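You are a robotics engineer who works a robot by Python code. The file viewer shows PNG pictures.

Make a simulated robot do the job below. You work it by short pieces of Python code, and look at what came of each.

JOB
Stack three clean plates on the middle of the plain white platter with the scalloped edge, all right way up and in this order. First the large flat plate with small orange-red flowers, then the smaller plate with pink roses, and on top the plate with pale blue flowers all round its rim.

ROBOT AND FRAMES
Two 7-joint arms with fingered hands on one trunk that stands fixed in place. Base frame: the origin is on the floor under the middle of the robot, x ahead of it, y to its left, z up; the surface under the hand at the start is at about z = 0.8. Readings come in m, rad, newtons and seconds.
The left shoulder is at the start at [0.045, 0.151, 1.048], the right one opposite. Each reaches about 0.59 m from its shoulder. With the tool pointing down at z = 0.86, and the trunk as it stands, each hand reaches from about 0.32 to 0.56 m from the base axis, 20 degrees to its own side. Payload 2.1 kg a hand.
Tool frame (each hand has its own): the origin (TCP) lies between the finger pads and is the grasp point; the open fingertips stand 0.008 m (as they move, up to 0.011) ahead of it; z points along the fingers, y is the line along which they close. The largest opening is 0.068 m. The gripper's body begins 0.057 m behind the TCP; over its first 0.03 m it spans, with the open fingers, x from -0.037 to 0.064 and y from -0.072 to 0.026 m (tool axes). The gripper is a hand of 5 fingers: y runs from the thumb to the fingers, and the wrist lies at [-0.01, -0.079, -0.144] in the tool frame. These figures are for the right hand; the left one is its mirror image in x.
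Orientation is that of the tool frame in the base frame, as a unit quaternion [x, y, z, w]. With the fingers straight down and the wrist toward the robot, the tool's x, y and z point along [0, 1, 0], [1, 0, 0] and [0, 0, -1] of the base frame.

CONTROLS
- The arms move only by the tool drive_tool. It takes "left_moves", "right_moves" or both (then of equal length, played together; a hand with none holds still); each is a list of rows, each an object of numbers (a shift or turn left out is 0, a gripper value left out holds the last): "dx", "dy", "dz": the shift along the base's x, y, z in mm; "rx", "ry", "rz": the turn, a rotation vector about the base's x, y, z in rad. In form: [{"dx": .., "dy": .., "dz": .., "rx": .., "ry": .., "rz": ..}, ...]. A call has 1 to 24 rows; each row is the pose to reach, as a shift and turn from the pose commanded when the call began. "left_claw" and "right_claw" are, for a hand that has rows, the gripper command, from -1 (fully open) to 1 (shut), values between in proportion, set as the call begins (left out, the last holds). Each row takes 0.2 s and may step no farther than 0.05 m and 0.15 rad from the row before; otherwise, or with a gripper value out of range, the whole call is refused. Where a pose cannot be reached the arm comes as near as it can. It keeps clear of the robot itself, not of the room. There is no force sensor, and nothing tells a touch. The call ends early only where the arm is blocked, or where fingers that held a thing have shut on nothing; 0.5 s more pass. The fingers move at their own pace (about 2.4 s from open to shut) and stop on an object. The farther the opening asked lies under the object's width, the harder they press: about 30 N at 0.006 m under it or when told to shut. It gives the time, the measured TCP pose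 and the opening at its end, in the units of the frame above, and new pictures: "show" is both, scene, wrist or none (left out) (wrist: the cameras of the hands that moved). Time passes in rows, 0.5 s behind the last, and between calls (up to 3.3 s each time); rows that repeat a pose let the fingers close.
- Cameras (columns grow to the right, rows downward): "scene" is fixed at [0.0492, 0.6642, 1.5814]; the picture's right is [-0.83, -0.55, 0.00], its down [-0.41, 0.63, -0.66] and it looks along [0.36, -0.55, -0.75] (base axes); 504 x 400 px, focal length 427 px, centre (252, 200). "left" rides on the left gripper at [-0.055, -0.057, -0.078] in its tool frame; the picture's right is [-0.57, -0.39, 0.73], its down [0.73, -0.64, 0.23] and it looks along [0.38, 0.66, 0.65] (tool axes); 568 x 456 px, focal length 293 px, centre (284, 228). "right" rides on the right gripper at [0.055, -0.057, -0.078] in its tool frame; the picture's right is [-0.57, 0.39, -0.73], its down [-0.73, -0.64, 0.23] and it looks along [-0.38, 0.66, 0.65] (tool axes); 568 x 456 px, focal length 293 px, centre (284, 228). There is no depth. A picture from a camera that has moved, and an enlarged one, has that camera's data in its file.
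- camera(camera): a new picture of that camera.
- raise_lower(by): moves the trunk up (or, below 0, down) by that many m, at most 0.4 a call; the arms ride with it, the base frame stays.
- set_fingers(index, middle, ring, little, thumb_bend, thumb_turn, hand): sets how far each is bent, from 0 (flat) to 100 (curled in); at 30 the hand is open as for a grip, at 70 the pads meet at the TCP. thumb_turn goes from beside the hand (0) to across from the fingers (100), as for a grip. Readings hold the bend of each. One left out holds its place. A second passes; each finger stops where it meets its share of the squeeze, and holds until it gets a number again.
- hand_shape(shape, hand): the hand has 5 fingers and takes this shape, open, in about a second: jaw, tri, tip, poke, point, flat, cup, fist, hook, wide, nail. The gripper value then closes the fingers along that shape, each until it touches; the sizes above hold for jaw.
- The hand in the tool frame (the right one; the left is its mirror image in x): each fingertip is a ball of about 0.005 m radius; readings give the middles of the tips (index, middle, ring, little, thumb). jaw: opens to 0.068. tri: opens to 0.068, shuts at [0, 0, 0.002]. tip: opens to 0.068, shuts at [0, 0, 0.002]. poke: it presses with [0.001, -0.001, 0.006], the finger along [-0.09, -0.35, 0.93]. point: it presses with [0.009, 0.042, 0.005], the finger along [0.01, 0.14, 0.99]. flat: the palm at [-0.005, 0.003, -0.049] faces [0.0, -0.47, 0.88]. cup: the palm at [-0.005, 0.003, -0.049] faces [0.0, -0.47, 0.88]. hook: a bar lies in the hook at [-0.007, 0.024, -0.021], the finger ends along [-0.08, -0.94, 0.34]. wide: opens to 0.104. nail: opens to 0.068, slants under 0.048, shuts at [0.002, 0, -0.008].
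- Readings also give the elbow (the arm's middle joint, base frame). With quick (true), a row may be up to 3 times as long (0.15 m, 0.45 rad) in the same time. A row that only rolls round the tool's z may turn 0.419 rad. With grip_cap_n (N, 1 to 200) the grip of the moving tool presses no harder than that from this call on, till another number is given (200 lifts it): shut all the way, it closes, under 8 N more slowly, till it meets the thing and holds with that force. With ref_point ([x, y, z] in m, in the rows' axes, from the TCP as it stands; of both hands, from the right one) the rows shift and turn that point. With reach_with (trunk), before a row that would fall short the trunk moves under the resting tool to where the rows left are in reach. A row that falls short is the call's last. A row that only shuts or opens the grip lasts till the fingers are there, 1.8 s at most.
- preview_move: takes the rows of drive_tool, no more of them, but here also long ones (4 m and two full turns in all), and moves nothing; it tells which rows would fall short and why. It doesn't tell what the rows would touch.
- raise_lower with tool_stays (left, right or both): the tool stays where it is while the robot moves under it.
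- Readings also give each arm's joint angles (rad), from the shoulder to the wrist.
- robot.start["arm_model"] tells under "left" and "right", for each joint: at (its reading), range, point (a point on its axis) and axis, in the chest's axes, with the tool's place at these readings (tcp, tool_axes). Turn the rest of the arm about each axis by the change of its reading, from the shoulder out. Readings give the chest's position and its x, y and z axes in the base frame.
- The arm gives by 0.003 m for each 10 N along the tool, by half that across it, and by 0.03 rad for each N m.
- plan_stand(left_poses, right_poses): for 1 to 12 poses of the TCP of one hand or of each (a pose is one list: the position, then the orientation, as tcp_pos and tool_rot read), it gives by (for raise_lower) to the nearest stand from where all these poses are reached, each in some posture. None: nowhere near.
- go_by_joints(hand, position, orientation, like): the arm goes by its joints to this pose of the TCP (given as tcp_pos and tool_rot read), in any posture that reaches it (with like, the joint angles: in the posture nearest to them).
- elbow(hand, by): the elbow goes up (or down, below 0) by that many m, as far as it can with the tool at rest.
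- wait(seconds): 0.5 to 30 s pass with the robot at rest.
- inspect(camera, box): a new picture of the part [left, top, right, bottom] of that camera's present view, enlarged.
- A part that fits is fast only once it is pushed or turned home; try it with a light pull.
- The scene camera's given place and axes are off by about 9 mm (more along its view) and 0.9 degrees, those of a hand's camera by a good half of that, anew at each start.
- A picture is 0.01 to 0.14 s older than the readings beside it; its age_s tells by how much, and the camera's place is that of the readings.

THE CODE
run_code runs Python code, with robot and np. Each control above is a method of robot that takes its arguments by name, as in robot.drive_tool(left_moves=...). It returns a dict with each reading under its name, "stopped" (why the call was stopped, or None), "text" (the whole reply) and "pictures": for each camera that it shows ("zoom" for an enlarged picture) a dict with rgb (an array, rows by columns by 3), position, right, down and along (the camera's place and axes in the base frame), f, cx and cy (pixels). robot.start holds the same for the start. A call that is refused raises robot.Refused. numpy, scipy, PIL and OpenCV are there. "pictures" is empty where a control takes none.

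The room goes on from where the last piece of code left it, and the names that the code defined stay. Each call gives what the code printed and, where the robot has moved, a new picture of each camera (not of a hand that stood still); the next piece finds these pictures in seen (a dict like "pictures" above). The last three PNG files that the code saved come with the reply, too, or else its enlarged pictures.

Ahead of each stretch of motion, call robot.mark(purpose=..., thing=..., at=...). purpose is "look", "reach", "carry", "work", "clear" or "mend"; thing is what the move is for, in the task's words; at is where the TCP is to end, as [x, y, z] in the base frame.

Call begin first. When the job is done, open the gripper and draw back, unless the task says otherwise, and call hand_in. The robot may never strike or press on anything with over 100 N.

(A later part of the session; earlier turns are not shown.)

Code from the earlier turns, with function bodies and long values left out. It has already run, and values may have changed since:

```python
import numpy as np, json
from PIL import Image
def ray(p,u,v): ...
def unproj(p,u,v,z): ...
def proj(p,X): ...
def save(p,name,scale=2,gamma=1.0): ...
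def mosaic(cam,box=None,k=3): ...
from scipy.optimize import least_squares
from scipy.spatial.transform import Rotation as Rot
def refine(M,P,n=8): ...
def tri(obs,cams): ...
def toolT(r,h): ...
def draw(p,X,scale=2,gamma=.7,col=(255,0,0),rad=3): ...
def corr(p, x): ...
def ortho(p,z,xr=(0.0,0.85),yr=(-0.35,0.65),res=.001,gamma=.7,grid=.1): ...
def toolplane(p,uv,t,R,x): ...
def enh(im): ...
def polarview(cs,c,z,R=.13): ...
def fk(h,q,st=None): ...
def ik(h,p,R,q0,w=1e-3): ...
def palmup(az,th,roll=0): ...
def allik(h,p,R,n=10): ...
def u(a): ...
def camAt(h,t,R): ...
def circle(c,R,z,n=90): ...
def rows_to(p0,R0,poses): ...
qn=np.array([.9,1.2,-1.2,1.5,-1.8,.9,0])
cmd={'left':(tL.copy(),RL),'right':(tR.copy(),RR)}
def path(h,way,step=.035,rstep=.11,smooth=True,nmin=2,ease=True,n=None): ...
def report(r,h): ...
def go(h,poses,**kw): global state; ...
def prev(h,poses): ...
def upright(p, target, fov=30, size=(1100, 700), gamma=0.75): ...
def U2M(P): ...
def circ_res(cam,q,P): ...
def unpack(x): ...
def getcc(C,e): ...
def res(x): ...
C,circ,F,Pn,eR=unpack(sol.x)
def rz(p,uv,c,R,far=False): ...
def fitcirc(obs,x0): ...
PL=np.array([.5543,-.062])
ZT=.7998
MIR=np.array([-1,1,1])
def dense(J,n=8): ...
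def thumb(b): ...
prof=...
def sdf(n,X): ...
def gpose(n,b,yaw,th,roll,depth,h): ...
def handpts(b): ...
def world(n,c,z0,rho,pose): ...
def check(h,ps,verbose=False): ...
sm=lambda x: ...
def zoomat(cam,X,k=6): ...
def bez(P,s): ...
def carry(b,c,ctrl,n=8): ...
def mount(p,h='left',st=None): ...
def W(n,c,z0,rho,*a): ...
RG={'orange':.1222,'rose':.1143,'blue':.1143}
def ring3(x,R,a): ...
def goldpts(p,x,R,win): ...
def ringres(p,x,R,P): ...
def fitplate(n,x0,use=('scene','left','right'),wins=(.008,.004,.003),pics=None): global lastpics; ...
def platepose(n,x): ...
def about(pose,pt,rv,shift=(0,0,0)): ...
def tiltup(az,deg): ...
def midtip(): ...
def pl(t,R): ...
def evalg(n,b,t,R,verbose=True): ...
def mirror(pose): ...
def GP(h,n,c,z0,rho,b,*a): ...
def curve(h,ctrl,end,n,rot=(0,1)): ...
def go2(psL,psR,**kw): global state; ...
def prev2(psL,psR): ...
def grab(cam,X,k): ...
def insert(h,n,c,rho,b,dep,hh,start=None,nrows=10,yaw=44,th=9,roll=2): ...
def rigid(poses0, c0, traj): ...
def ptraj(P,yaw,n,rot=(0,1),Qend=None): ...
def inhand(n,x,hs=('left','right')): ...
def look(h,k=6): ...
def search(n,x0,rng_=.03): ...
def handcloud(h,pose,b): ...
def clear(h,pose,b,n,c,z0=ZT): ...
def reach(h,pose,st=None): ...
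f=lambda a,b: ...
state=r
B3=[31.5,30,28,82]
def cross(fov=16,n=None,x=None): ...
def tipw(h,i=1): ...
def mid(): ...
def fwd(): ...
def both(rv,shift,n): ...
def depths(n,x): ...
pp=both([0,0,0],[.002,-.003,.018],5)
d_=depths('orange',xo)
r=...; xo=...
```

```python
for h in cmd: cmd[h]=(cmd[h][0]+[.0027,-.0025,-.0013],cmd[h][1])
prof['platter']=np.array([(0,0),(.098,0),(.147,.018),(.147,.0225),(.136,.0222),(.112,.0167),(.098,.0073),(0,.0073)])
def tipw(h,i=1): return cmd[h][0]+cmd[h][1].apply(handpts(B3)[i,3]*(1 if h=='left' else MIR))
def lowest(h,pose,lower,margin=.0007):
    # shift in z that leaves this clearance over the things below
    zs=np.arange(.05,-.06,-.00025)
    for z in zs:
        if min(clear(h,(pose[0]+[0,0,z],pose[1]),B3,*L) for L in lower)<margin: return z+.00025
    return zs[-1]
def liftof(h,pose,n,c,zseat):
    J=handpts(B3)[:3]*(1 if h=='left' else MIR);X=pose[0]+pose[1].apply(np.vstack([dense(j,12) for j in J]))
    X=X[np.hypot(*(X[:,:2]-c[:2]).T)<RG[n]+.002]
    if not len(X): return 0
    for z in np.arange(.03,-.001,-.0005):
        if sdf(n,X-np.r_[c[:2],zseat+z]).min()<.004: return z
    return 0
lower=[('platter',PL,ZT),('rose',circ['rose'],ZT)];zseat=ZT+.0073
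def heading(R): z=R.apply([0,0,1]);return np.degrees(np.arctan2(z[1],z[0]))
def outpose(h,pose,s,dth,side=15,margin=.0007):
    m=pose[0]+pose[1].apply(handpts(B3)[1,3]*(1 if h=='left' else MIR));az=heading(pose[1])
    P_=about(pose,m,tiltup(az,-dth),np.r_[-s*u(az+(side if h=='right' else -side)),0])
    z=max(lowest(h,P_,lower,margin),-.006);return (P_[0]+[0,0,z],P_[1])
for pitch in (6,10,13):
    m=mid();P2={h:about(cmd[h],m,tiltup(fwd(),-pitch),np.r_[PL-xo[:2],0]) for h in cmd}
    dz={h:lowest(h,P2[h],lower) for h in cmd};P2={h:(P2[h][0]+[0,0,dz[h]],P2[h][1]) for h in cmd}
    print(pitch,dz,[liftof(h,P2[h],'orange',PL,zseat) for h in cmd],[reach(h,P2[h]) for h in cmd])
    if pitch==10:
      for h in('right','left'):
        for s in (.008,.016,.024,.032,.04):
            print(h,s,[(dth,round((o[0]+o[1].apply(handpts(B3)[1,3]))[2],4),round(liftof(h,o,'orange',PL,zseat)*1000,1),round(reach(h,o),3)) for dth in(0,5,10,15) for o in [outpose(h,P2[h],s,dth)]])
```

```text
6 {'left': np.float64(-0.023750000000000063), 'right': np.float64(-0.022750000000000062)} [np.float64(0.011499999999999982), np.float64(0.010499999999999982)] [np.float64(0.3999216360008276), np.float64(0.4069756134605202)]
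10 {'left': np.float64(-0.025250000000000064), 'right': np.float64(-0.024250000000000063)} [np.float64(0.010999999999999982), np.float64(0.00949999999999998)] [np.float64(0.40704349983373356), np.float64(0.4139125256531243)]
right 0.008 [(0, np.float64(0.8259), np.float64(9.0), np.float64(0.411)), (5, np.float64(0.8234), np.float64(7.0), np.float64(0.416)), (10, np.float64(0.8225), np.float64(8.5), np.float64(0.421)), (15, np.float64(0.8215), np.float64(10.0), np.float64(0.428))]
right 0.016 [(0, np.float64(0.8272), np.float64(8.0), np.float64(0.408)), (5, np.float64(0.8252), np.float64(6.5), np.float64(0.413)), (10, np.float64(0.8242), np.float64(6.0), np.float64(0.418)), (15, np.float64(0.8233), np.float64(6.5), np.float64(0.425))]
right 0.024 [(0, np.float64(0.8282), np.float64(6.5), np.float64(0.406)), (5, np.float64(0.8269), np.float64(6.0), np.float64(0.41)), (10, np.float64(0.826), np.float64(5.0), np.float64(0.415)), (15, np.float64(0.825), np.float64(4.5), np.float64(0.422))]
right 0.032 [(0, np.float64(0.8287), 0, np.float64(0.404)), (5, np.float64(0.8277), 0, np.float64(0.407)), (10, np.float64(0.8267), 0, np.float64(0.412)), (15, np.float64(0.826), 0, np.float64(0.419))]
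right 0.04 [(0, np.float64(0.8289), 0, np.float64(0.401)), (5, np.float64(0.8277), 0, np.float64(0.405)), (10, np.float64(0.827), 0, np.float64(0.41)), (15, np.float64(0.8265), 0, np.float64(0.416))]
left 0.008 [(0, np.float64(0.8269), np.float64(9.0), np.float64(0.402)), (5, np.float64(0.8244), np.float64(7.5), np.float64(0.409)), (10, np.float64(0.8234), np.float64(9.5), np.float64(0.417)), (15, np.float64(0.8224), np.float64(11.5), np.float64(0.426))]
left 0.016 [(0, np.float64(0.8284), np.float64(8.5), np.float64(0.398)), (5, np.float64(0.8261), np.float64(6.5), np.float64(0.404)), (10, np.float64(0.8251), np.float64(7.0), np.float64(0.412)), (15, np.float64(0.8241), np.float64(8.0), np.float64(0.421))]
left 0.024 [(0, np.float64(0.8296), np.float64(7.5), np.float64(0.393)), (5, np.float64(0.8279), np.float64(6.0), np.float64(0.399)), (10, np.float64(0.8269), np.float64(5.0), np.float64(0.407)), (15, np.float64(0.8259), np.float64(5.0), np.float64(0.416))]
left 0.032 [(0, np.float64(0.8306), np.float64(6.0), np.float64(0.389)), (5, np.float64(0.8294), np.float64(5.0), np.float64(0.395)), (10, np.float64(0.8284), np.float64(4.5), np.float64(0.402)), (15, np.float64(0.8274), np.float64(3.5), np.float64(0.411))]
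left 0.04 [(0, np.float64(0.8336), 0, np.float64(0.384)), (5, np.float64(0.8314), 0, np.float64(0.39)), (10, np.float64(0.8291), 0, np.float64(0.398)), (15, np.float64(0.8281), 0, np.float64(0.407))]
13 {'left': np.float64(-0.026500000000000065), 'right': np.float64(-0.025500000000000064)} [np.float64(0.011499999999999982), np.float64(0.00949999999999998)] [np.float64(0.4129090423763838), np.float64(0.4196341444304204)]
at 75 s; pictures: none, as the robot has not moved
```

```python
def land(n,x,target,pitch,extra=(0,0)):
    m=mid();P2={h:about(cmd[h],m,tiltup(fwd(),-pitch),np.r_[target-x[:2],0]) for h in cmd}
    dz={h:lowest(h,P2[h],lower,.001) for h in cmd};print(dz)
    return {h:(P2[h][0]+[0,0,dz[h]+e],P2[h][1]) for h,e in zip(('left','right'),extra)}
P2=land('orange',xo,PL+[-.001,-.003],8,(0,.002))
pp=[path(h,[P2[h]],n=8) for h in('left','right')]
robot.mark(purpose='carry',thing='large flat plate with small orange-red flowers',at=P2['right'][0].tolist())
if prev2(*pp):
    r=go2(*pp)
    xo=fitplate('orange',np.r_[PL+[0,-.003],.84,0,.1],wins=(.012,.006,.003));d_=depths('orange',xo);inhand('orange',xo)
    o1=outpose('right',P2['right'],.012,5,25,.0015)
    if not r['stopped'] and np.linalg.norm(xo[:2]-PL)<.008:
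        robot.mark(purpose='clear',thing='large flat plate with small orange-red flowers',at=o1[0].tolist())
        ps=path('right',[o1],n=5)
        if prev('right',ps):
            r=go('right',ps)
            xo=fitplate('orange',xo,wins=(.012,.006,.003));d_=depths('orange',xo);inhand('orange',xo)
    cross()
```

```text
{'left': np.float64(-0.024750000000000064), 'right': np.float64(-0.02250000000000006)}
every row is in reach
t 78.0 stopped None tcp [0.5427 0.0425 0.8652] err mm [-4.1  1.   1.2] rot err [-0.001  0.001  0.004]
 q [1.682, 0.347, -2.15, 0.951, -0.412, 0.309, -0.813] elbow [0.2577, 0.2064, 1.0324] chest [0.0317, 0.0, 1.0499]
 bend [32.0, 29.0, 28.0, 62.0, 36.0, 98.0] w 0.0559 tips [[-4.3, 35.7, 2.6], [8.3, 39.5, 2.1], [18.7, 41.0, -0.2], [26.0, 13.4, -6.3], [0.2, -35.0, 1.7]]
t 78.0 stopped None tcp [ 0.5441 -0.175   0.8692] err mm [0.5 0.1 1.1] rot err [-0.001  0.003  0.001]
 q [1.333, 0.627, -1.251, 0.754, -1.098, 0.806, -0.888] elbow [0.2278, -0.2585, 0.9921] chest [0.0317, 0.0, 1.0499]
 bend [32.0, 29.0, 27.0, 60.0, 36.0, 98.0] w 0.0569 tips [[14.8, 35.1, 1.7], [-10.9, 41.2, -0.5], [-20.2, 41.6, -0.8], [-26.0, 14.3, -6.9], [0.1, -34.3, 2.2]]
orange rim centre [ 0.5562 -0.0643  0.8394] tilt 6.3 deg, down toward az -1 foot low z 0.8069 {'scene': (34, np.float64(0.2)), 'left': (21, np.float64(0.2)), 'right': (23, np.float64(0.08))}
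  mid-tip depth L,R, chord offset [23.6 20.  17.5]
left depth [15.7 23.7 27.8 24.  13.1] gap [-1.  -0.1 -0.6 11.4 54.4] u [ 5.4 13.4 18.5] v [  4.5  -5.4 -14.8]
right depth [ 3.5 19.9 25.  21.   9.8] gap [-2.2 -1.8 -3.2 14.1 57.7] u [-3.  13.2 19.3] v [ 11.   -9.3 -16.3]
every row is in reach
right fingertips at the last pose, as now bent (base frame): [[0.543, -0.191, 0.831], [0.524, -0.173, 0.829], [0.519, -0.167, 0.829], [0.514, -0.165, 0.858], [0.545, -0.18, 0.901]]
t 79.5 stopped None tcp [ 0.5403 -0.1841  0.8663] err mm [-0.8 -0.3 -0.4] rot err [-0.005 -0.002 -0.001]
 q [1.381, 0.623, -1.302, 0.719, -1.141, 0.874, -0.84] elbow [0.2319, -0.2566, 0.9963] chest [0.0316, -0.0013, 1.0489]
 bend [32.0, 32.0, 30.0, 60.0, 36.0, 98.0] w 0.0566 tips [[14.8, 35.1, 1.7], [1.0, 34.9, 4.7], [-16.0, 38.9, 0.2], [-26.0, 14.3, -6.9], [0.1, -34.3, 2.2]]
orange rim centre [ 0.5613 -0.0662  0.8374] tilt 4.8 deg, down toward az -8 foot low z 0.8070 {'scene': (34, np.float64(0.17)), 'left': (22, np.float64(0.11)), 'right': (26, np.float64(0.08))}
  mid-tip depth L,R, chord offset [20.8  8.3 26.6]
left depth [13.8 20.6 24.4 20.4 10.5] gap [-0.7 -1.7 -0.5 12.  54.8] u [ 6.  13.2 18.2] v [  2.1  -8.6 -17.3]
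right depth [-6.8  4.7 11.  10.4  4.5] gap [ 3.3 -2.7 -1.6 12.  56.7] u [-8.5  2.9 10.7] v [  5.7  -2.6 -18.6]
at 80 s; pictures: scene, right, left, c.png, x.png, y.png
```

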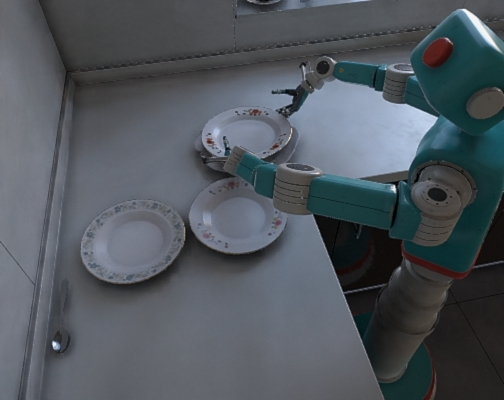

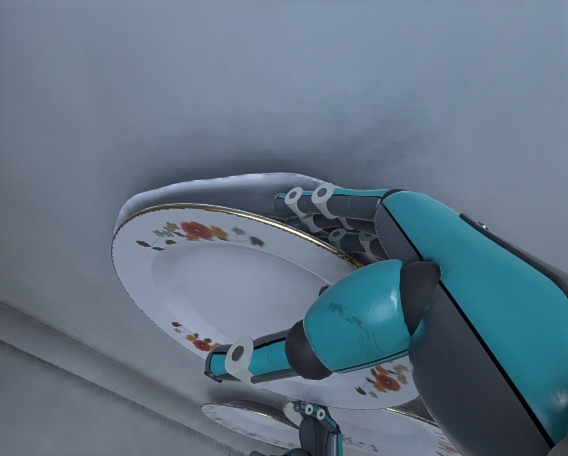

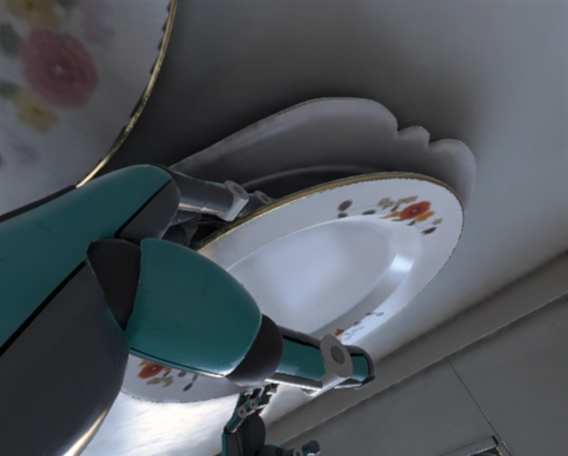

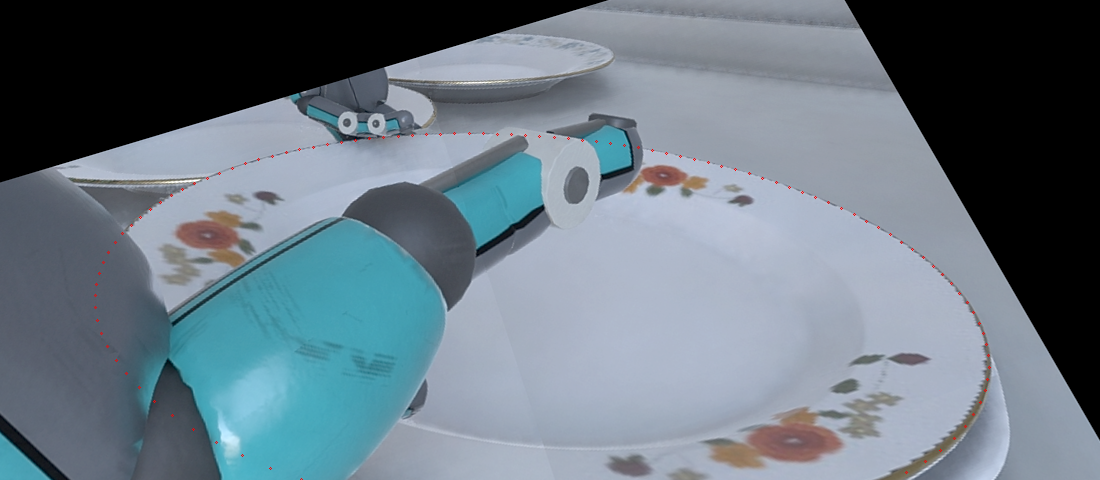

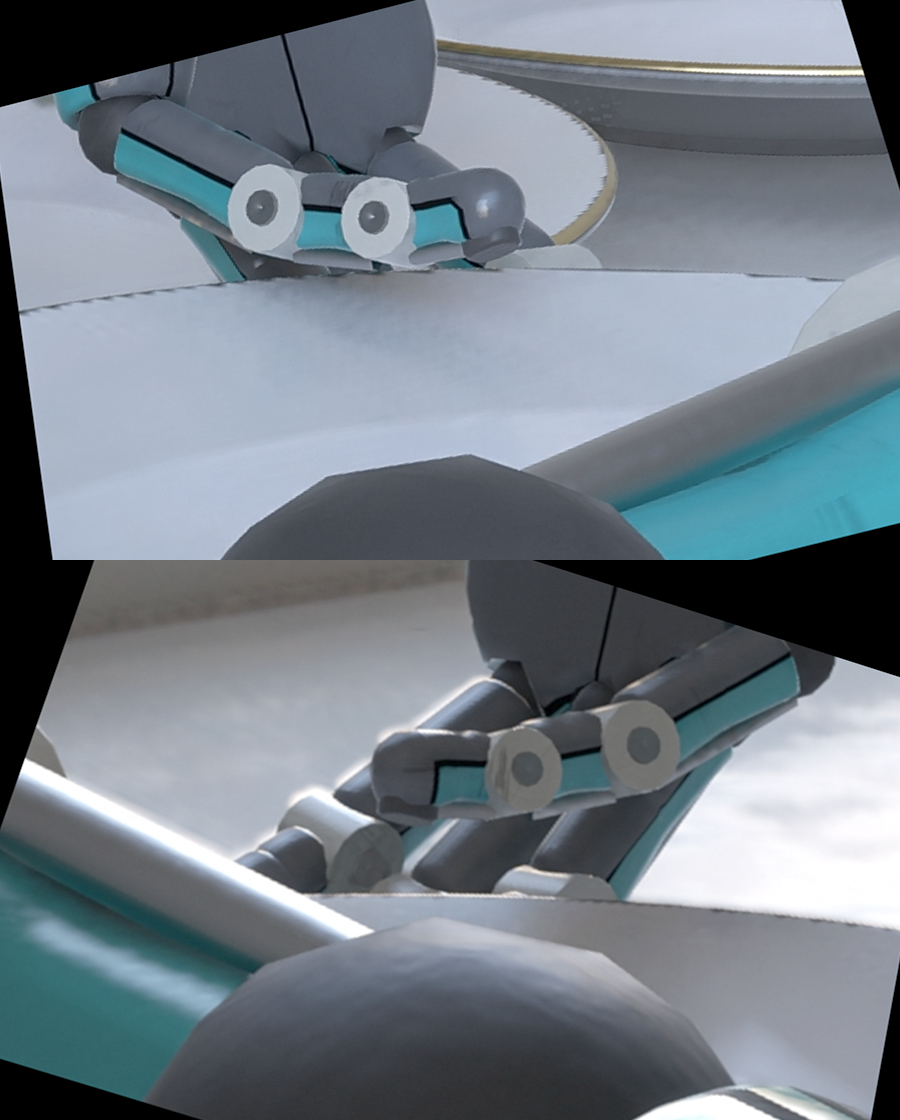

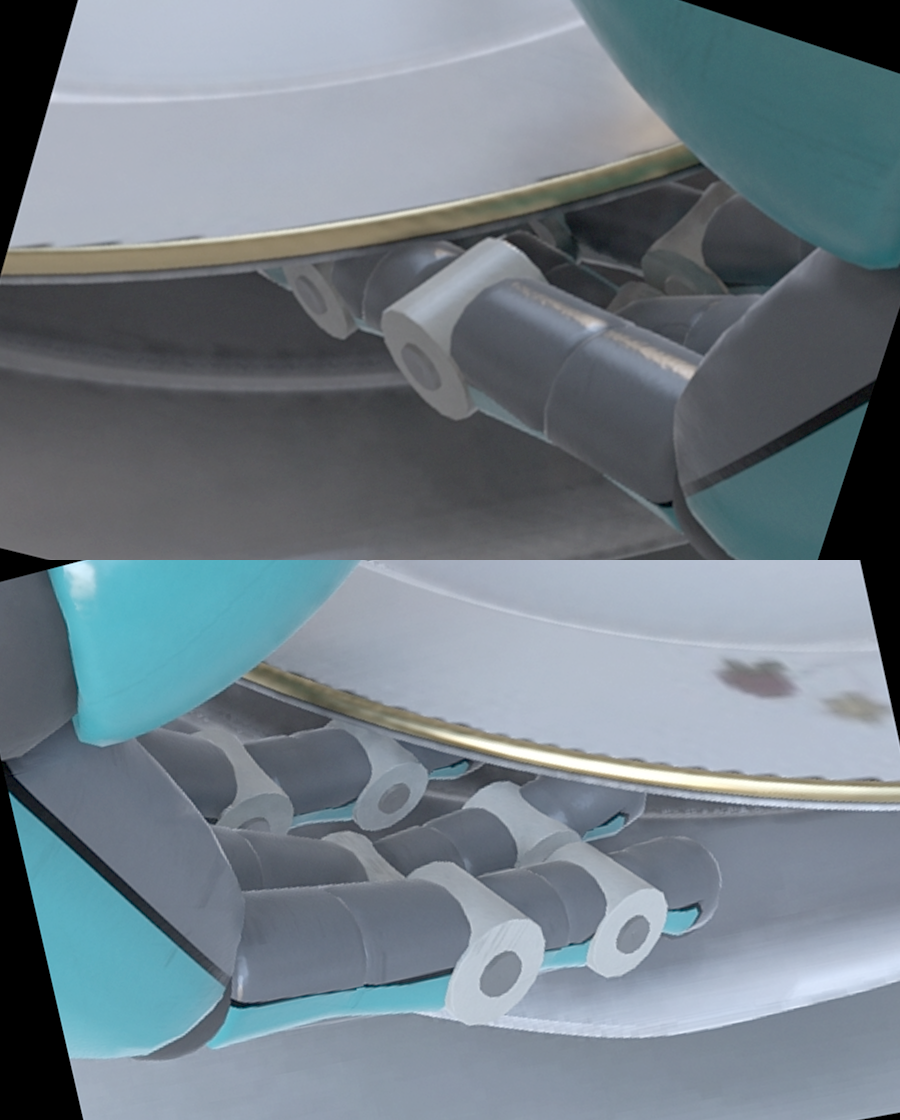

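```python
wL=[outpose('left',P2['left'],s,d,20,.0015) for s,d in((.006,3),(.014,6),(.022,8),(.030,9),(.038,9),(.046,9))]
wR=[outpose('right',P2['right'],s,d,25,.0012) for s,d in((.014,5.5),(.017,6),(.021,7),(.026,7),(.032,7),(.04,7))]
for w,h in((wL,'left'),(wR,'right')):
    p_,R_=w[-1];dv=np.r_[-u(heading(R_)+(20 if h=='right' else -20)),0]
    w+=[(p_+dv*.005+[0,0,.005],R_),(p_+dv*.009+[0,0,.013],R_),(p_+dv*.012+[0,0,.02],R_)]
if prev2(wL,wR):
    r=go2(wL,wR)
    xo=search('orange',np.r_[PL,.8315,0,0],.025);xo=fitplate('orange',xo,wins=(.005,.003));print('off middle',xo[:2]-PL)
```

```text
every row is in reach
t 82.8 stopped None tcp [0.5196 0.0916 0.8915] err mm [-3.9  3.2  1.4] rot err [-0.002 -0.004  0.003]
 q [1.929, 0.504, -2.309, 1.187, -0.56, 0.436, -0.581] elbow [0.2418, 0.2387, 1.0801] chest [0.0315, -0.001, 1.0485]
 bend [33.0, 30.0, 28.0, 62.0, 36.0, 98.0] w 0.0545 tips [[-2.7, 34.9, 3.5], [6.9, 39.0, 3.1], [18.3, 41.1, -0.9], [26.0, 13.4, -6.3], [0.2, -35.0, 1.7]]
t 82.8 stopped None tcp [ 0.5211 -0.2163  0.89  ] err mm [-3.   2.4  2.1] rot err [0.003 0.001 0.002]
 q [1.422, 0.794, -1.311, 0.894, -1.157, 0.949, -0.766] elbow [0.2096, -0.2895, 1.0108] chest [0.0315, -0.001, 1.0485]
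 bend [32.0, 30.0, 32.0, 60.0, 36.0, 98.0] w 0.0566 tips [[14.8, 35.1, 1.7], [-7.5, 39.6, 1.9], [-15.7, 36.7, -0.1], [-26.0, 14.3, -6.9], [0.1, -34.3, 2.2]]
orange rim centre [ 0.558  -0.0684  0.8304] tilt 0.3 deg, down toward az 66 foot low z 0.8060 {'scene': (35, np.float64(0.32)), 'left': (27, np.float64(0.21)), 'right': (26, np.float64(0.17))}
off middle [ 0.0037 -0.0064]
at 83 s; pictures: scene, right, left, a.png, b.png, c.png
```

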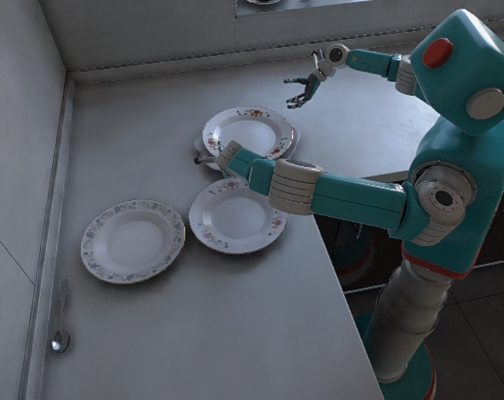

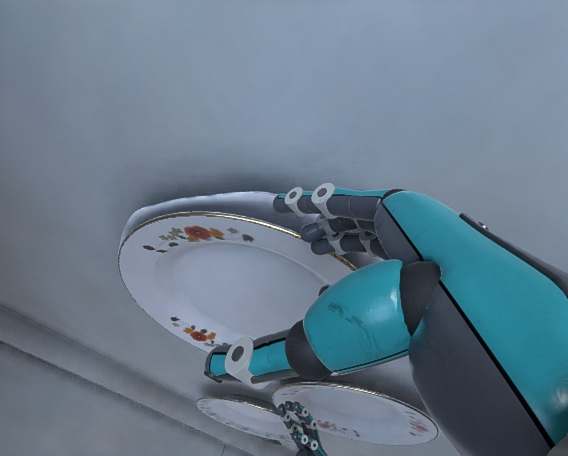

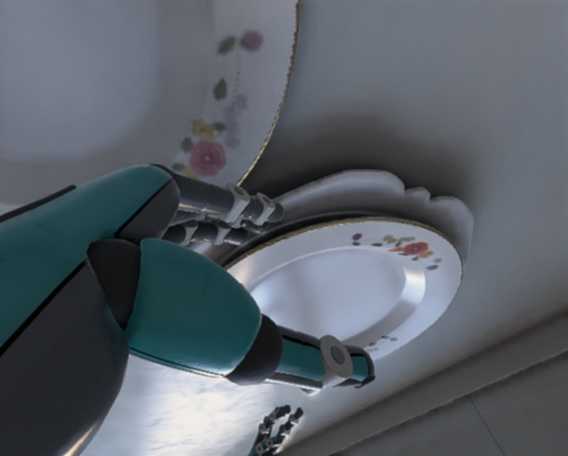

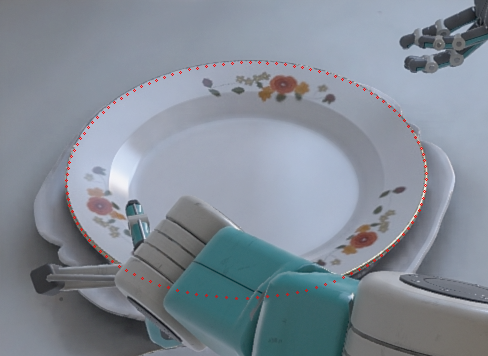

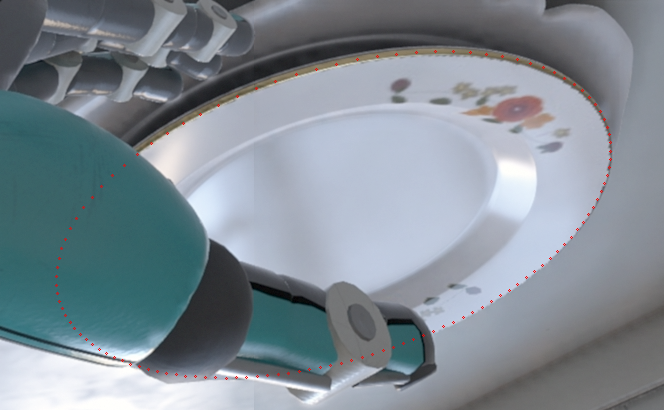

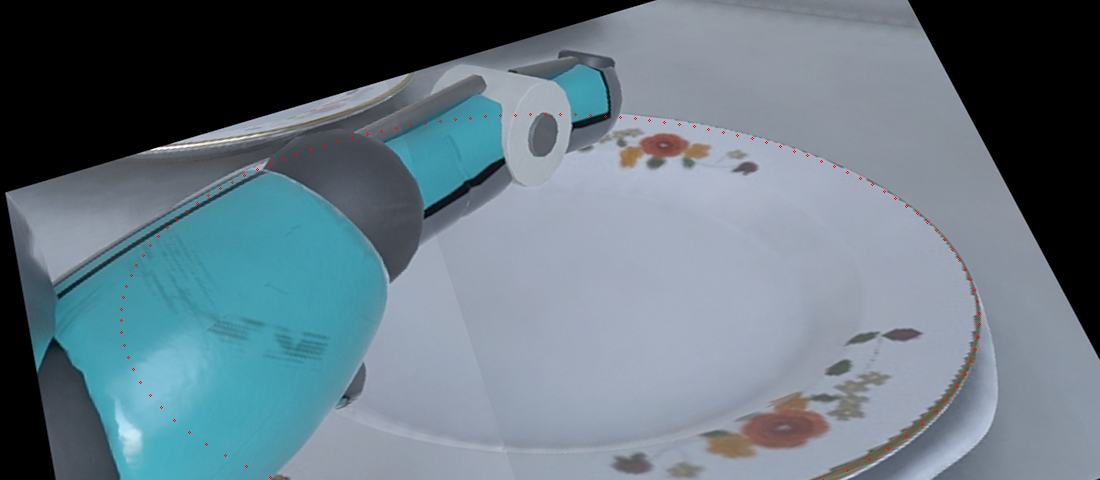

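```python
for h in cmd: cmd[h]=(cmd[h][0]-[.0029,-.0026,-.0014],cmd[h][1])
XO=xo.copy()
xr=fitplate('rose',np.r_[circ['rose'][:2],.826,0,0],use=('scene',),wins=(.005,.003))
cr=np.array([.4225,.1693,.8258,.114])
for G,dep,hh in [((42,0,-5),.025,.0108),((42,-1.5,-5),.025,.0108),((40,-1,-5),.026,.0105)]:
    evalg('rose',B3,*gpose('rose',B3,*G,dep,hh))
G4=(41,-1,-5);dep,hh=.0255,.0107
TG=np.array([.555,-.0645])
for rR,rL in((88,-77),(93,-72),(98,-67)):
    gR=GP('right','rose',cr,ZT,rR,B3,*G4,dep,hh);gL=GP('left','rose',cr,ZT,rL,B3,*G4,dep,hh)
    dR=np.r_[u(rR-18),0];dL=np.r_[u(rL+18),0]
    pR=(gR[0]-.043*dR+[0,0,.003],gR[1]);pL=(gL[0]-.043*dL+[0,0,.003],gL[1])
    for h,P_ in(('right',pR),('right',gR),('left',pL),('left',gL)):
        q,e=ik(h,*P_,qn);print(h,q.round(2),round(e,4),'platter',clear(h,P_,B3,'platter',PL).round(4),'blue',clear(h,P_,B3,'blue',circ['blue']).round(4))
    c0=cr[:3];f0=(rR+rL)/2;dy=-1.5-f0;Qb=Rot.from_rotvec(tiltup(f0,7))
    tr=[(c0,Rot.identity()),(c0+[0,0,.045],Qb)]+[(a_,b_*Qb) for a_,b_ in ptraj([c0+[0,0,.045],np.r_[TG,.872]],dy,8)]+[(np.r_[TG,.85],Rot.from_euler('z',dy,degrees=True))]
    cL,cR=rigid([gL,gR],c0,tr)
    aL=curve('left',[[.48,.2,.93],pL[0]+[0,0,.09]],pL,16);aR=curve('right',[[.44,-.2,.93],pR[0]+[-.01,-.02,.09]],pR,16)
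    prev2(aL[1::2]+cL,aR[1::2]+cR)
```

```text
rose rim centre [0.4243 0.1692 0.8248] tilt 0.3 deg, down toward az 130 foot low z 0.7984 {'scene': (48, np.float64(0.08))}
{'table': [7.0, 2.9, 5.2], 'plate': [-0.3, 0.5, -0.7, 2.4], 'tipgap': [1.3, 0.5, -0.3], 'tipdepth': [16.3, 25.1, 29.7], 'thumb_b': 92.5, 'thumbdepth': 2.3, 'u': [17.0, 25.5, 30.7], 'v': [7.9, 0.0, -10.2]}
{'table': [7.0, 2.6, 5.0], 'plate': [0.3, 0.5, -0.2, 1.3], 'tipgap': [1.3, 0.5, -0.2], 'tipdepth': [16.3, 25.1, 29.7], 'thumb_b': 92.0, 'thumbdepth': 2.3, 'u': [17.0, 25.5, 30.6], 'v': [8.0, 0.1, -10.1]}
{'table': [6.7, 2.4, 4.8], 'plate': [0.1, 0.5, -0.2, 1.3], 'tipgap': [1.3, 0.5, -0.2], 'tipdepth': [17.6, 26.1, 30.3], 'thumb_b': 92.2, 'thumbdepth': 3.3, 'u': [17.3, 25.5, 30.4], 'v': [7.6, -0.5, -10.9]}
right [ 0.89  0.52 -1.08  1.85 -2.45  0.84  0.39] 0.0 platter 0.0177 blue 0.2399
right [ 0.95  0.33 -1.13  1.66 -2.5   0.83  0.4 ] 0.0 platter 0.0279 blue 0.1977
left [ 0.57  1.47 -0.88  1.49 -0.55  0.63 -1.34] 0.0 platter 0.2401 blue 0.0793
left [ 0.46  1.31 -0.63  1.56 -0.98  0.61 -0.97] 0.0 platter 0.1973 blue 0.0727
every row is in reach
right [ 0.98  0.54 -1.14  1.74 -2.23  0.74  0.2 ] 0.0 platter 0.0076 blue 0.2356
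right [ 1.02  0.35 -1.17  1.57 -2.29  0.74  0.23] 0.0 platter 0.0166 blue 0.1939
left [ 0.85  1.57 -1.26  1.66 -0.41  0.43 -1.38] 0.0001 platter 0.2406 blue 0.0913
left [ 0.53  1.42 -0.82  1.7  -0.94  0.4  -0.89] 0.0 platter 0.198 blue 0.0808
every row is in reach
right [ 1.06  0.52 -1.19  1.6  -1.97  0.68 -0.05] 0.0 platter -0.0039 blue 0.2306
right [ 1.09  0.35 -1.22  1.45 -2.05  0.68  0.  ] 0.0 platter 0.0065 blue 0.1896
left [ 1.2   1.64 -1.65  1.81 -0.46  0.27 -1.29] 0.0001 platter 0.2403 blue 0.1033
left [ 0.7   1.5  -1.07  1.82 -1.12  0.22 -0.63] 0.0001 platter 0.1982 blue 0.089
every row is in reach
at 83 s; pictures: scene, a.png, b.png, c.png
```

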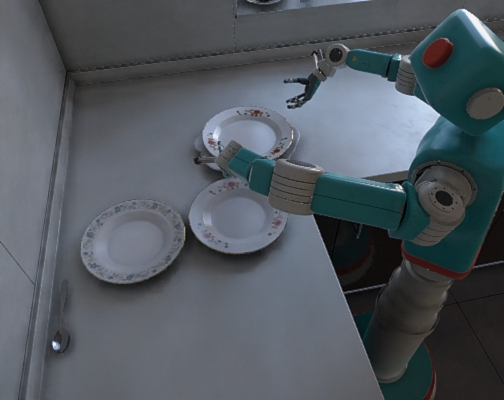

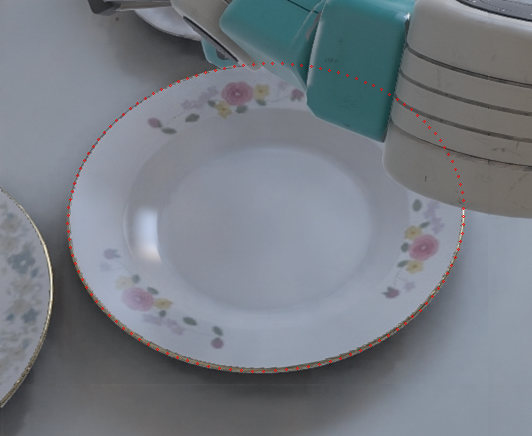

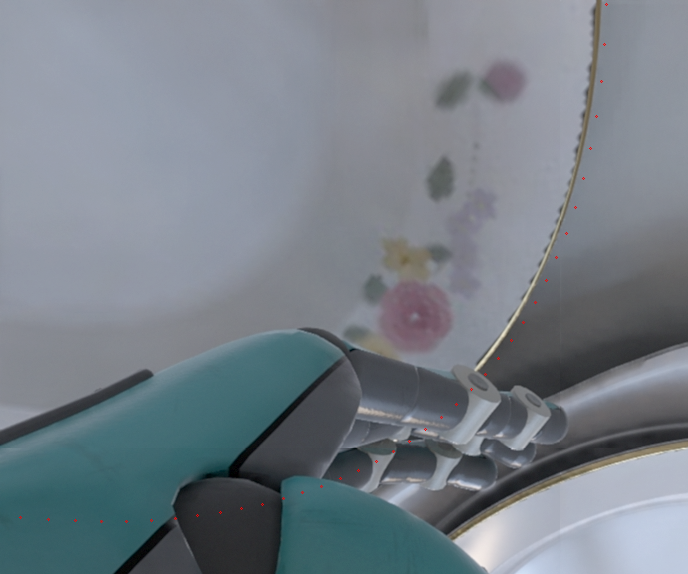

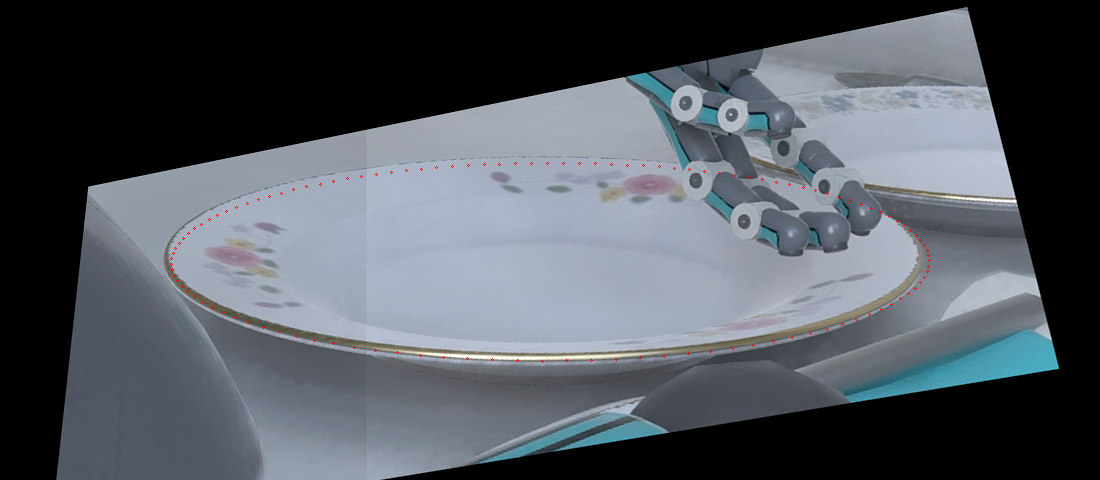

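```python
rR,rL=88,-79
def grips(n,c):
    gR=GP('right',n,c,ZT,rR,B3,*G4,dep,hh);gL=GP('left',n,c,ZT,rL,B3,*G4,dep,hh)
    dR=np.r_[u(rR-18),0];dL=np.r_[u(rL+18),0]
    return gL,gR,dL,dR,(gL[0]-.043*dL+[0,0,.003],gL[1]),(gR[0]-.043*dR+[0,0,.003],gR[1])
gL,gR,dL,dR,pL,pR=grips('rose',cr)
robot.mark(purpose='reach',thing='smaller plate with pink roses',at=gR[0].tolist())
for h in('right','left'):
    r=robot.set_fingers(hand=h,index=31,middle=30,ring=28,little=60)
state=r
aL=curve('left',[[.48,.2,.93],pL[0]+[0,0,.09]],pL,15);aR=curve('right',[[.44,-.2,.93],pR[0]+[-.01,-.02,.09]],pR,15)
things=[('platter',PL,ZT),('orange',XO,ZT+.007),('rose',cr,ZT),('blue',circ['blue'],ZT)]
def pathclear(h,ps,things): return np.array([min(clear(h,P_,B3,*T) for T in things) for P_ in ps]).round(3)
cl=[pathclear('left',aL,things),pathclear('right',aR,things)];print(cl)
if min(cl[0].min(),cl[1].min())>.006 and prev2(aL,aR):
    r=go2(aL,aR)
    xr=fitplate('rose',np.r_[cr[:3],0,0],wins=(.005,.003))
    for c_ in('scene','left','right'): fitplate('rose',xr,use=(c_,),wins=(.004,.003),pics=lastpics)
    inhand('rose',xr)
```

```text
[array([0.022, 0.027, 0.035, 0.046, 0.055, 0.062, 0.064, 0.06 , 0.052, 0.042, 0.03 , 0.015, 0.006, 0.008, 0.01 ]), array([0.026, 0.031, 0.036, 0.04 , 0.042, 0.045, 0.045, 0.045, 0.043, 0.041, 0.035, 0.024, 0.014, 0.009, 0.01 ])]
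at 85 s; pictures: scene
```

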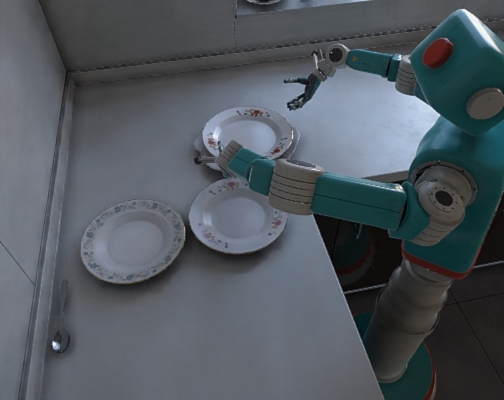

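```python
aL=curve('left',[[.48,.2,.93],pL[0]-.025*dL+[0,0,.09]],pL,15);aR=curve('right',[[.44,-.2,.93],pR[0]+[-.015,-.025,.08]],pR,15)
cl=[pathclear('left',aL,things),pathclear('right',aR,things)];print(cl)
if min(cl[0].min(),cl[1].min())>.007 and prev2(aL,aR):
    r=go2(aL,aR)
    xr=fitplate('rose',np.r_[cr[:3],0,0],wins=(.005,.003))
    for c_ in('scene','left','right'): fitplate('rose',xr,use=(c_,),wins=(.004,.003),pics=lastpics)
    inhand('rose',xr)
```

```text
[array([0.022, 0.027, 0.036, 0.046, 0.056, 0.062, 0.063, 0.059, 0.052, 0.043, 0.034, 0.02 , 0.011, 0.009, 0.01 ]), array([0.026, 0.031, 0.036, 0.039, 0.041, 0.042, 0.043, 0.042, 0.04 , 0.038, 0.031, 0.022, 0.016, 0.01 , 0.01 ])]
every row is in reach
t 88.8 stopped None tcp [0.389  0.3028 0.8524] err mm [ 0.8 -1.6  0.4] rot err [-0.003  0.     0.   ]
 q [1.684, 1.436, -2.126, 1.457, -0.246, 0.604, -1.566] elbow [0.0975, 0.3658, 1.036] chest [0.0305, 0.0008, 1.0516]
 bend [32.0, 30.0, 28.0, 60.0, 36.0, 98.0] w 0.0555 tips [[-4.1, 35.6, 3.0], [6.9, 39.0, 3.1], [18.3, 41.1, -0.9], [28.6, 14.3, -8.0], [0.2, -35.0, 1.7]]
t 88.8 stopped None tcp [0.4075 0.0319 0.8526] err mm [-2.3  1.4  0.6] rot err [-0.005  0.001 -0.007]
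 q [1.203, 0.609, -1.504, 1.857, -2.536, 0.639, 0.768] elbow [0.2183, -0.2524, 0.9595] chest [0.0305, 0.0008, 1.0516]
 bend [32.0, 30.0, 28.0, 60.0, 36.0, 98.0] w 0.0567 tips [[3.7, 36.6, 2.2], [-8.0, 39.0, 2.9], [-17.4, 41.2, -1.5], [-27.8, 14.9, -7.9], [0.1, -34.3, 2.2]]
rose rim centre [0.4238 0.1697 0.8264] tilt 0.4 deg, down toward az 176 foot low z 0.7999 {'scene': (72, np.float64(0.16)), 'left': (28, np.float64(0.35)), 'right': (29, np.float64(0.17))}
rose rim centre [0.4239 0.1697 0.8261] tilt 0.4 deg, down toward az 131 foot low z 0.7995 {'scene': (72, np.float64(0.13))}
rose rim centre [0.4243 0.1679 0.8263] tilt 0.5 deg, down toward az 74 foot low z 0.7996 {'left': (28, np.float64(0.05))}
rose rim centre [0.4241 0.1709 0.8275] tilt 1.1 deg, down toward az -108 foot low z 0.8002 {'right': (37, np.float64(0.19))}
left depth [-20.9 -14.1 -11.3 -14.5 -24.1] gap [17.  11.7 10.1 15.  60. ] u [ 5.9 13.1 17.2] v [ -0.4  -9.1 -20.6]
right depth [-22.7 -15.2 -14.  -16.4 -24.9] gap [18.9 12.6 12.4 15.9 59.6] u [ 4.9 12.8 15.3] v [ -1.7 -10.6 -20.8]
at 89 s; pictures: scene, right, left, a.png, b.png, c.png
```

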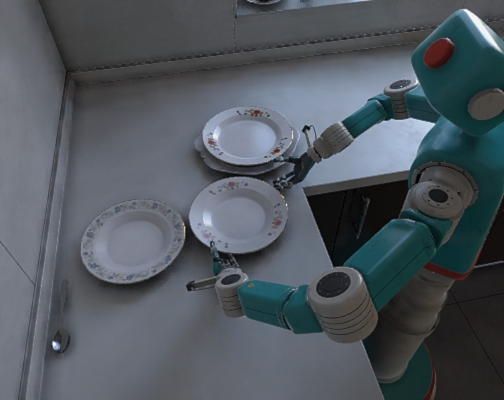

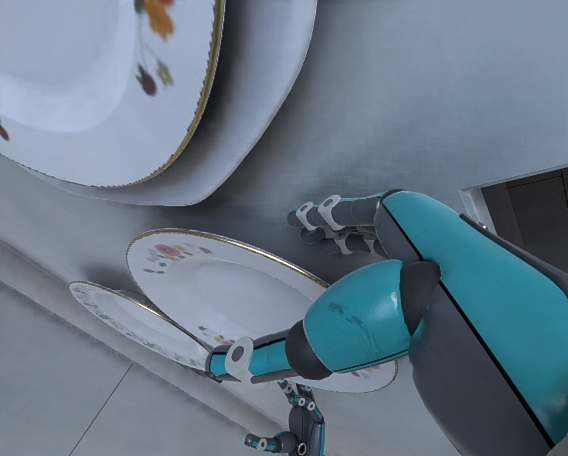

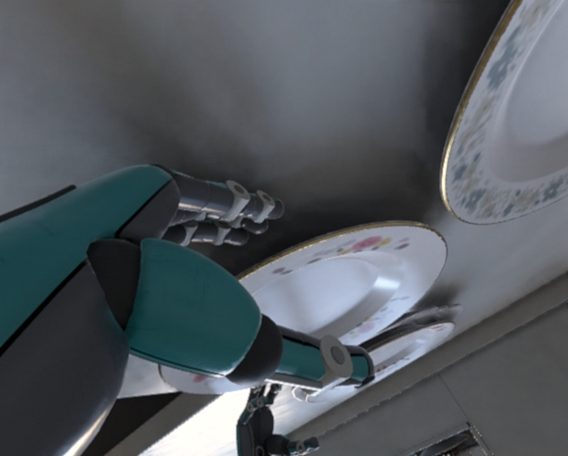

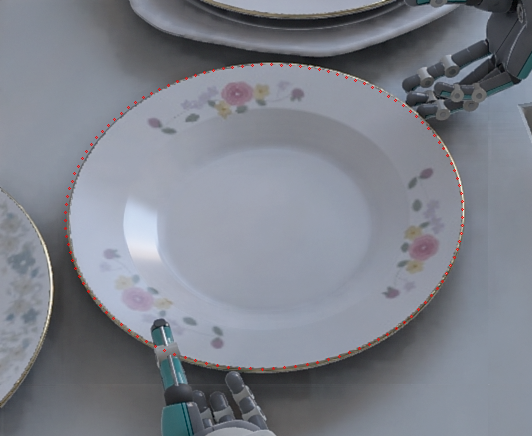

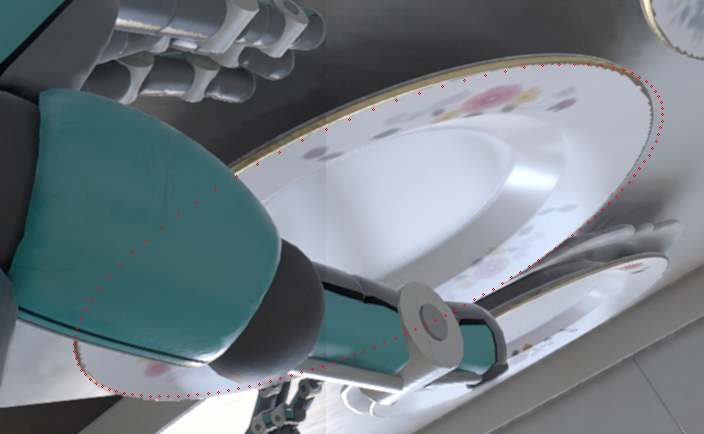

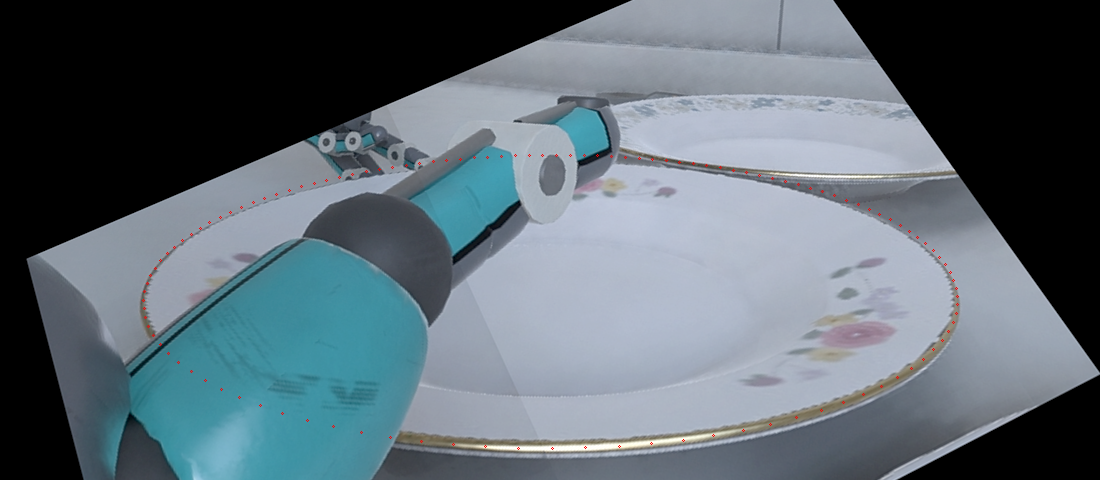

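```python
cr=np.array([.4238,.1697,.826,.114]);gL,gR,dL,dR,pL,pR=grips('rose',cr)
c0=cr[:3];f0=(rR+rL)/2;dy=-1.5-f0;Qb=Rot.from_rotvec(tiltup(f0,7))
tr=[(c0,Rot.identity()),(c0+[0,0,.02],Qb),(c0+[0,0,.045],Qb)]+[(a_,b_*Qb) for a_,b_ in ptraj([c0+[0,0,.045],np.r_[TG,.872]],dy,8)]+[(np.r_[TG,.85],Rot.from_euler('z',dy,degrees=True))]
cL,cR=rigid([gL,gR],c0,tr)
def ik_e(h,p,R,q0,ez):
    def f(q):
        a,b,J=fk(h,q);return np.r_[a-p,.2*(b*R.inv()).as_rotvec(),.1*(J[3,2]-ez),1e-4*(q-q0)]
    return least_squares(f,q0,max_nfev=80).x
for ez in (1.06,1.035,1.01,.98):
    q=np.array(state['left_joint angles']);o=[]
    for P_ in cL: q=ik_e('left',*P_,q,ez);o.append(q[[2,4,5]])
    print(ez);print(np.array(o).T.round(2))
lower=[('platter',PL,ZT),('orange',XO,ZT+.0068)];zseat=ZT+.0138
for pitch in (0,3,6):
  for h,P_ in(('left',cL[-1]),('right',cR[-1])):
    P_=about(P_,np.r_[TG,.835],tiltup(-1.5,-pitch));z=lowest(h,P_,lower,.001);P_=(P_[0]+[0,0,z],P_[1]);print(pitch,h,round(z,4),liftof(h,P_,'rose',TG,zseat),reach(h,P_))
    if pitch==3:
        for s in (.008,.016,.024,.032,.04):
            print('   ',s,[(dth,float(round((o[0]+o[1].apply(handpts(B3)[1,3]))[2],4)),float(round(liftof(h,o,'rose',TG,zseat)*1000,1)),float(round(reach(h,o),3))) for dth in(-5,0,5) for o in [outpose(h,P_,s,dth,25)]])
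```

```text
1.06
[[-2.67 -2.69 -2.65 -2.56 -2.4  -2.31 -2.26 -2.25 -2.29 -2.41 -2.53 -3.13]
 [ 0.27  0.35 -0.05 -0.05 -0.04  0.    0.08  0.22  0.43  0.68  0.85  1.33]
 [ 0.49  0.45  0.43  0.39  0.3   0.22  0.17  0.15  0.18  0.26  0.33  0.64]]
1.035
[[-2.1  -2.03 -1.71 -1.78 -1.85 -1.89 -1.91 -1.93 -1.96 -2.02 -2.07 -2.36]
 [-0.26 -0.18 -0.5  -0.53 -0.61 -0.72 -0.82 -0.85 -0.71 -0.42 -0.25  0.2 ]
 [ 0.49  0.43  0.47  0.44  0.35  0.28  0.23  0.2   0.2   0.23  0.26  0.43]]
1.01
[[-1.28 -1.01 -0.62 -0.83 -1.19 -1.42 -1.53 -1.6  -1.64 -1.67 -1.68 -1.79]
 [-0.67 -0.62 -0.83 -0.87 -0.97 -1.11 -1.22 -1.28 -1.24 -1.1  -1.01 -0.73]
 [ 0.56  0.49  0.56  0.53  0.46  0.4   0.36  0.34  0.34  0.35  0.36  0.48]]
0.98
[[-0.59 -0.39 -0.19 -0.32 -0.63 -0.92 -1.1  -1.21 -1.25 -1.25 -1.22 -1.17]
 [-1.02 -0.99 -1.12 -1.16 -1.25 -1.37 -1.48 -1.54 -1.55 -1.52 -1.51 -1.44]
 [ 0.7   0.62  0.71  0.68  0.62  0.56  0.53  0.52  0.52  0.54  0.55  0.68]]
0 left 0.0047 0.013999999999999985 0.4084365131409527
0 right 0.0027 0.011999999999999983 0.4101954768718903
3 left 0.003 0.013999999999999985 0.41374600017392904
    0.008 [(-5, 0.8415, 14.5, 0.406), (0, 0.8393, 12.5, 0.41), (5, 0.837, 11.0, 0.417)]
    0.016 [(-5, 0.8413, 12.0, 0.403), (0, 0.84, 11.0, 0.407), (5, 0.8385, 10.0, 0.413)]
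    0.024 [(-5, 0.8405, 9.0, 0.401), (0, 0.8395, 8.5, 0.405), (5, 0.8388, 8.0, 0.411)]
    0.032 [(-5, 0.8383, 4.5, 0.399), (0, 0.8378, 4.5, 0.403), (5, 0.8375, 4.5, 0.408)]
    0.04 [(-5, 0.8323, 0.0, 0.398), (0, 0.832, 0.0, 0.402), (5, 0.832, 0.0, 0.407)]
3 right 0.001 0.011999999999999983 0.4153538004801055
    0.008 [(-5, 0.8388, 13.5, 0.411), (0, 0.8363, 11.0, 0.414), (5, 0.8338, 9.5, 0.418)]
    0.016 [(-5, 0.8396, 12.0, 0.41), (0, 0.8376, 10.5, 0.412), (5, 0.8356, 8.5, 0.417)]
    0.024 [(-5, 0.8396, 10.0, 0.409), (0, 0.8383, 9.0, 0.411), (5, 0.8371, 8.0, 0.415)]
    0.032 [(-5, 0.8386, 6.5, 0.409), (0, 0.8378, 6.5, 0.411), (5, 0.8371, 6.0, 0.414)]
    0.04 [(-5, 0.8366, 0.0, 0.409), (0, 0.8361, 0.0, 0.411), (5, 0.8358, 0.0, 0.414)]
6 left 0.0015 0.014999999999999986 0.4194397731431268
6 right -0.0008 0.012499999999999983 0.4209487994490616
at 89 s; pictures: none, as the robot has not moved
```

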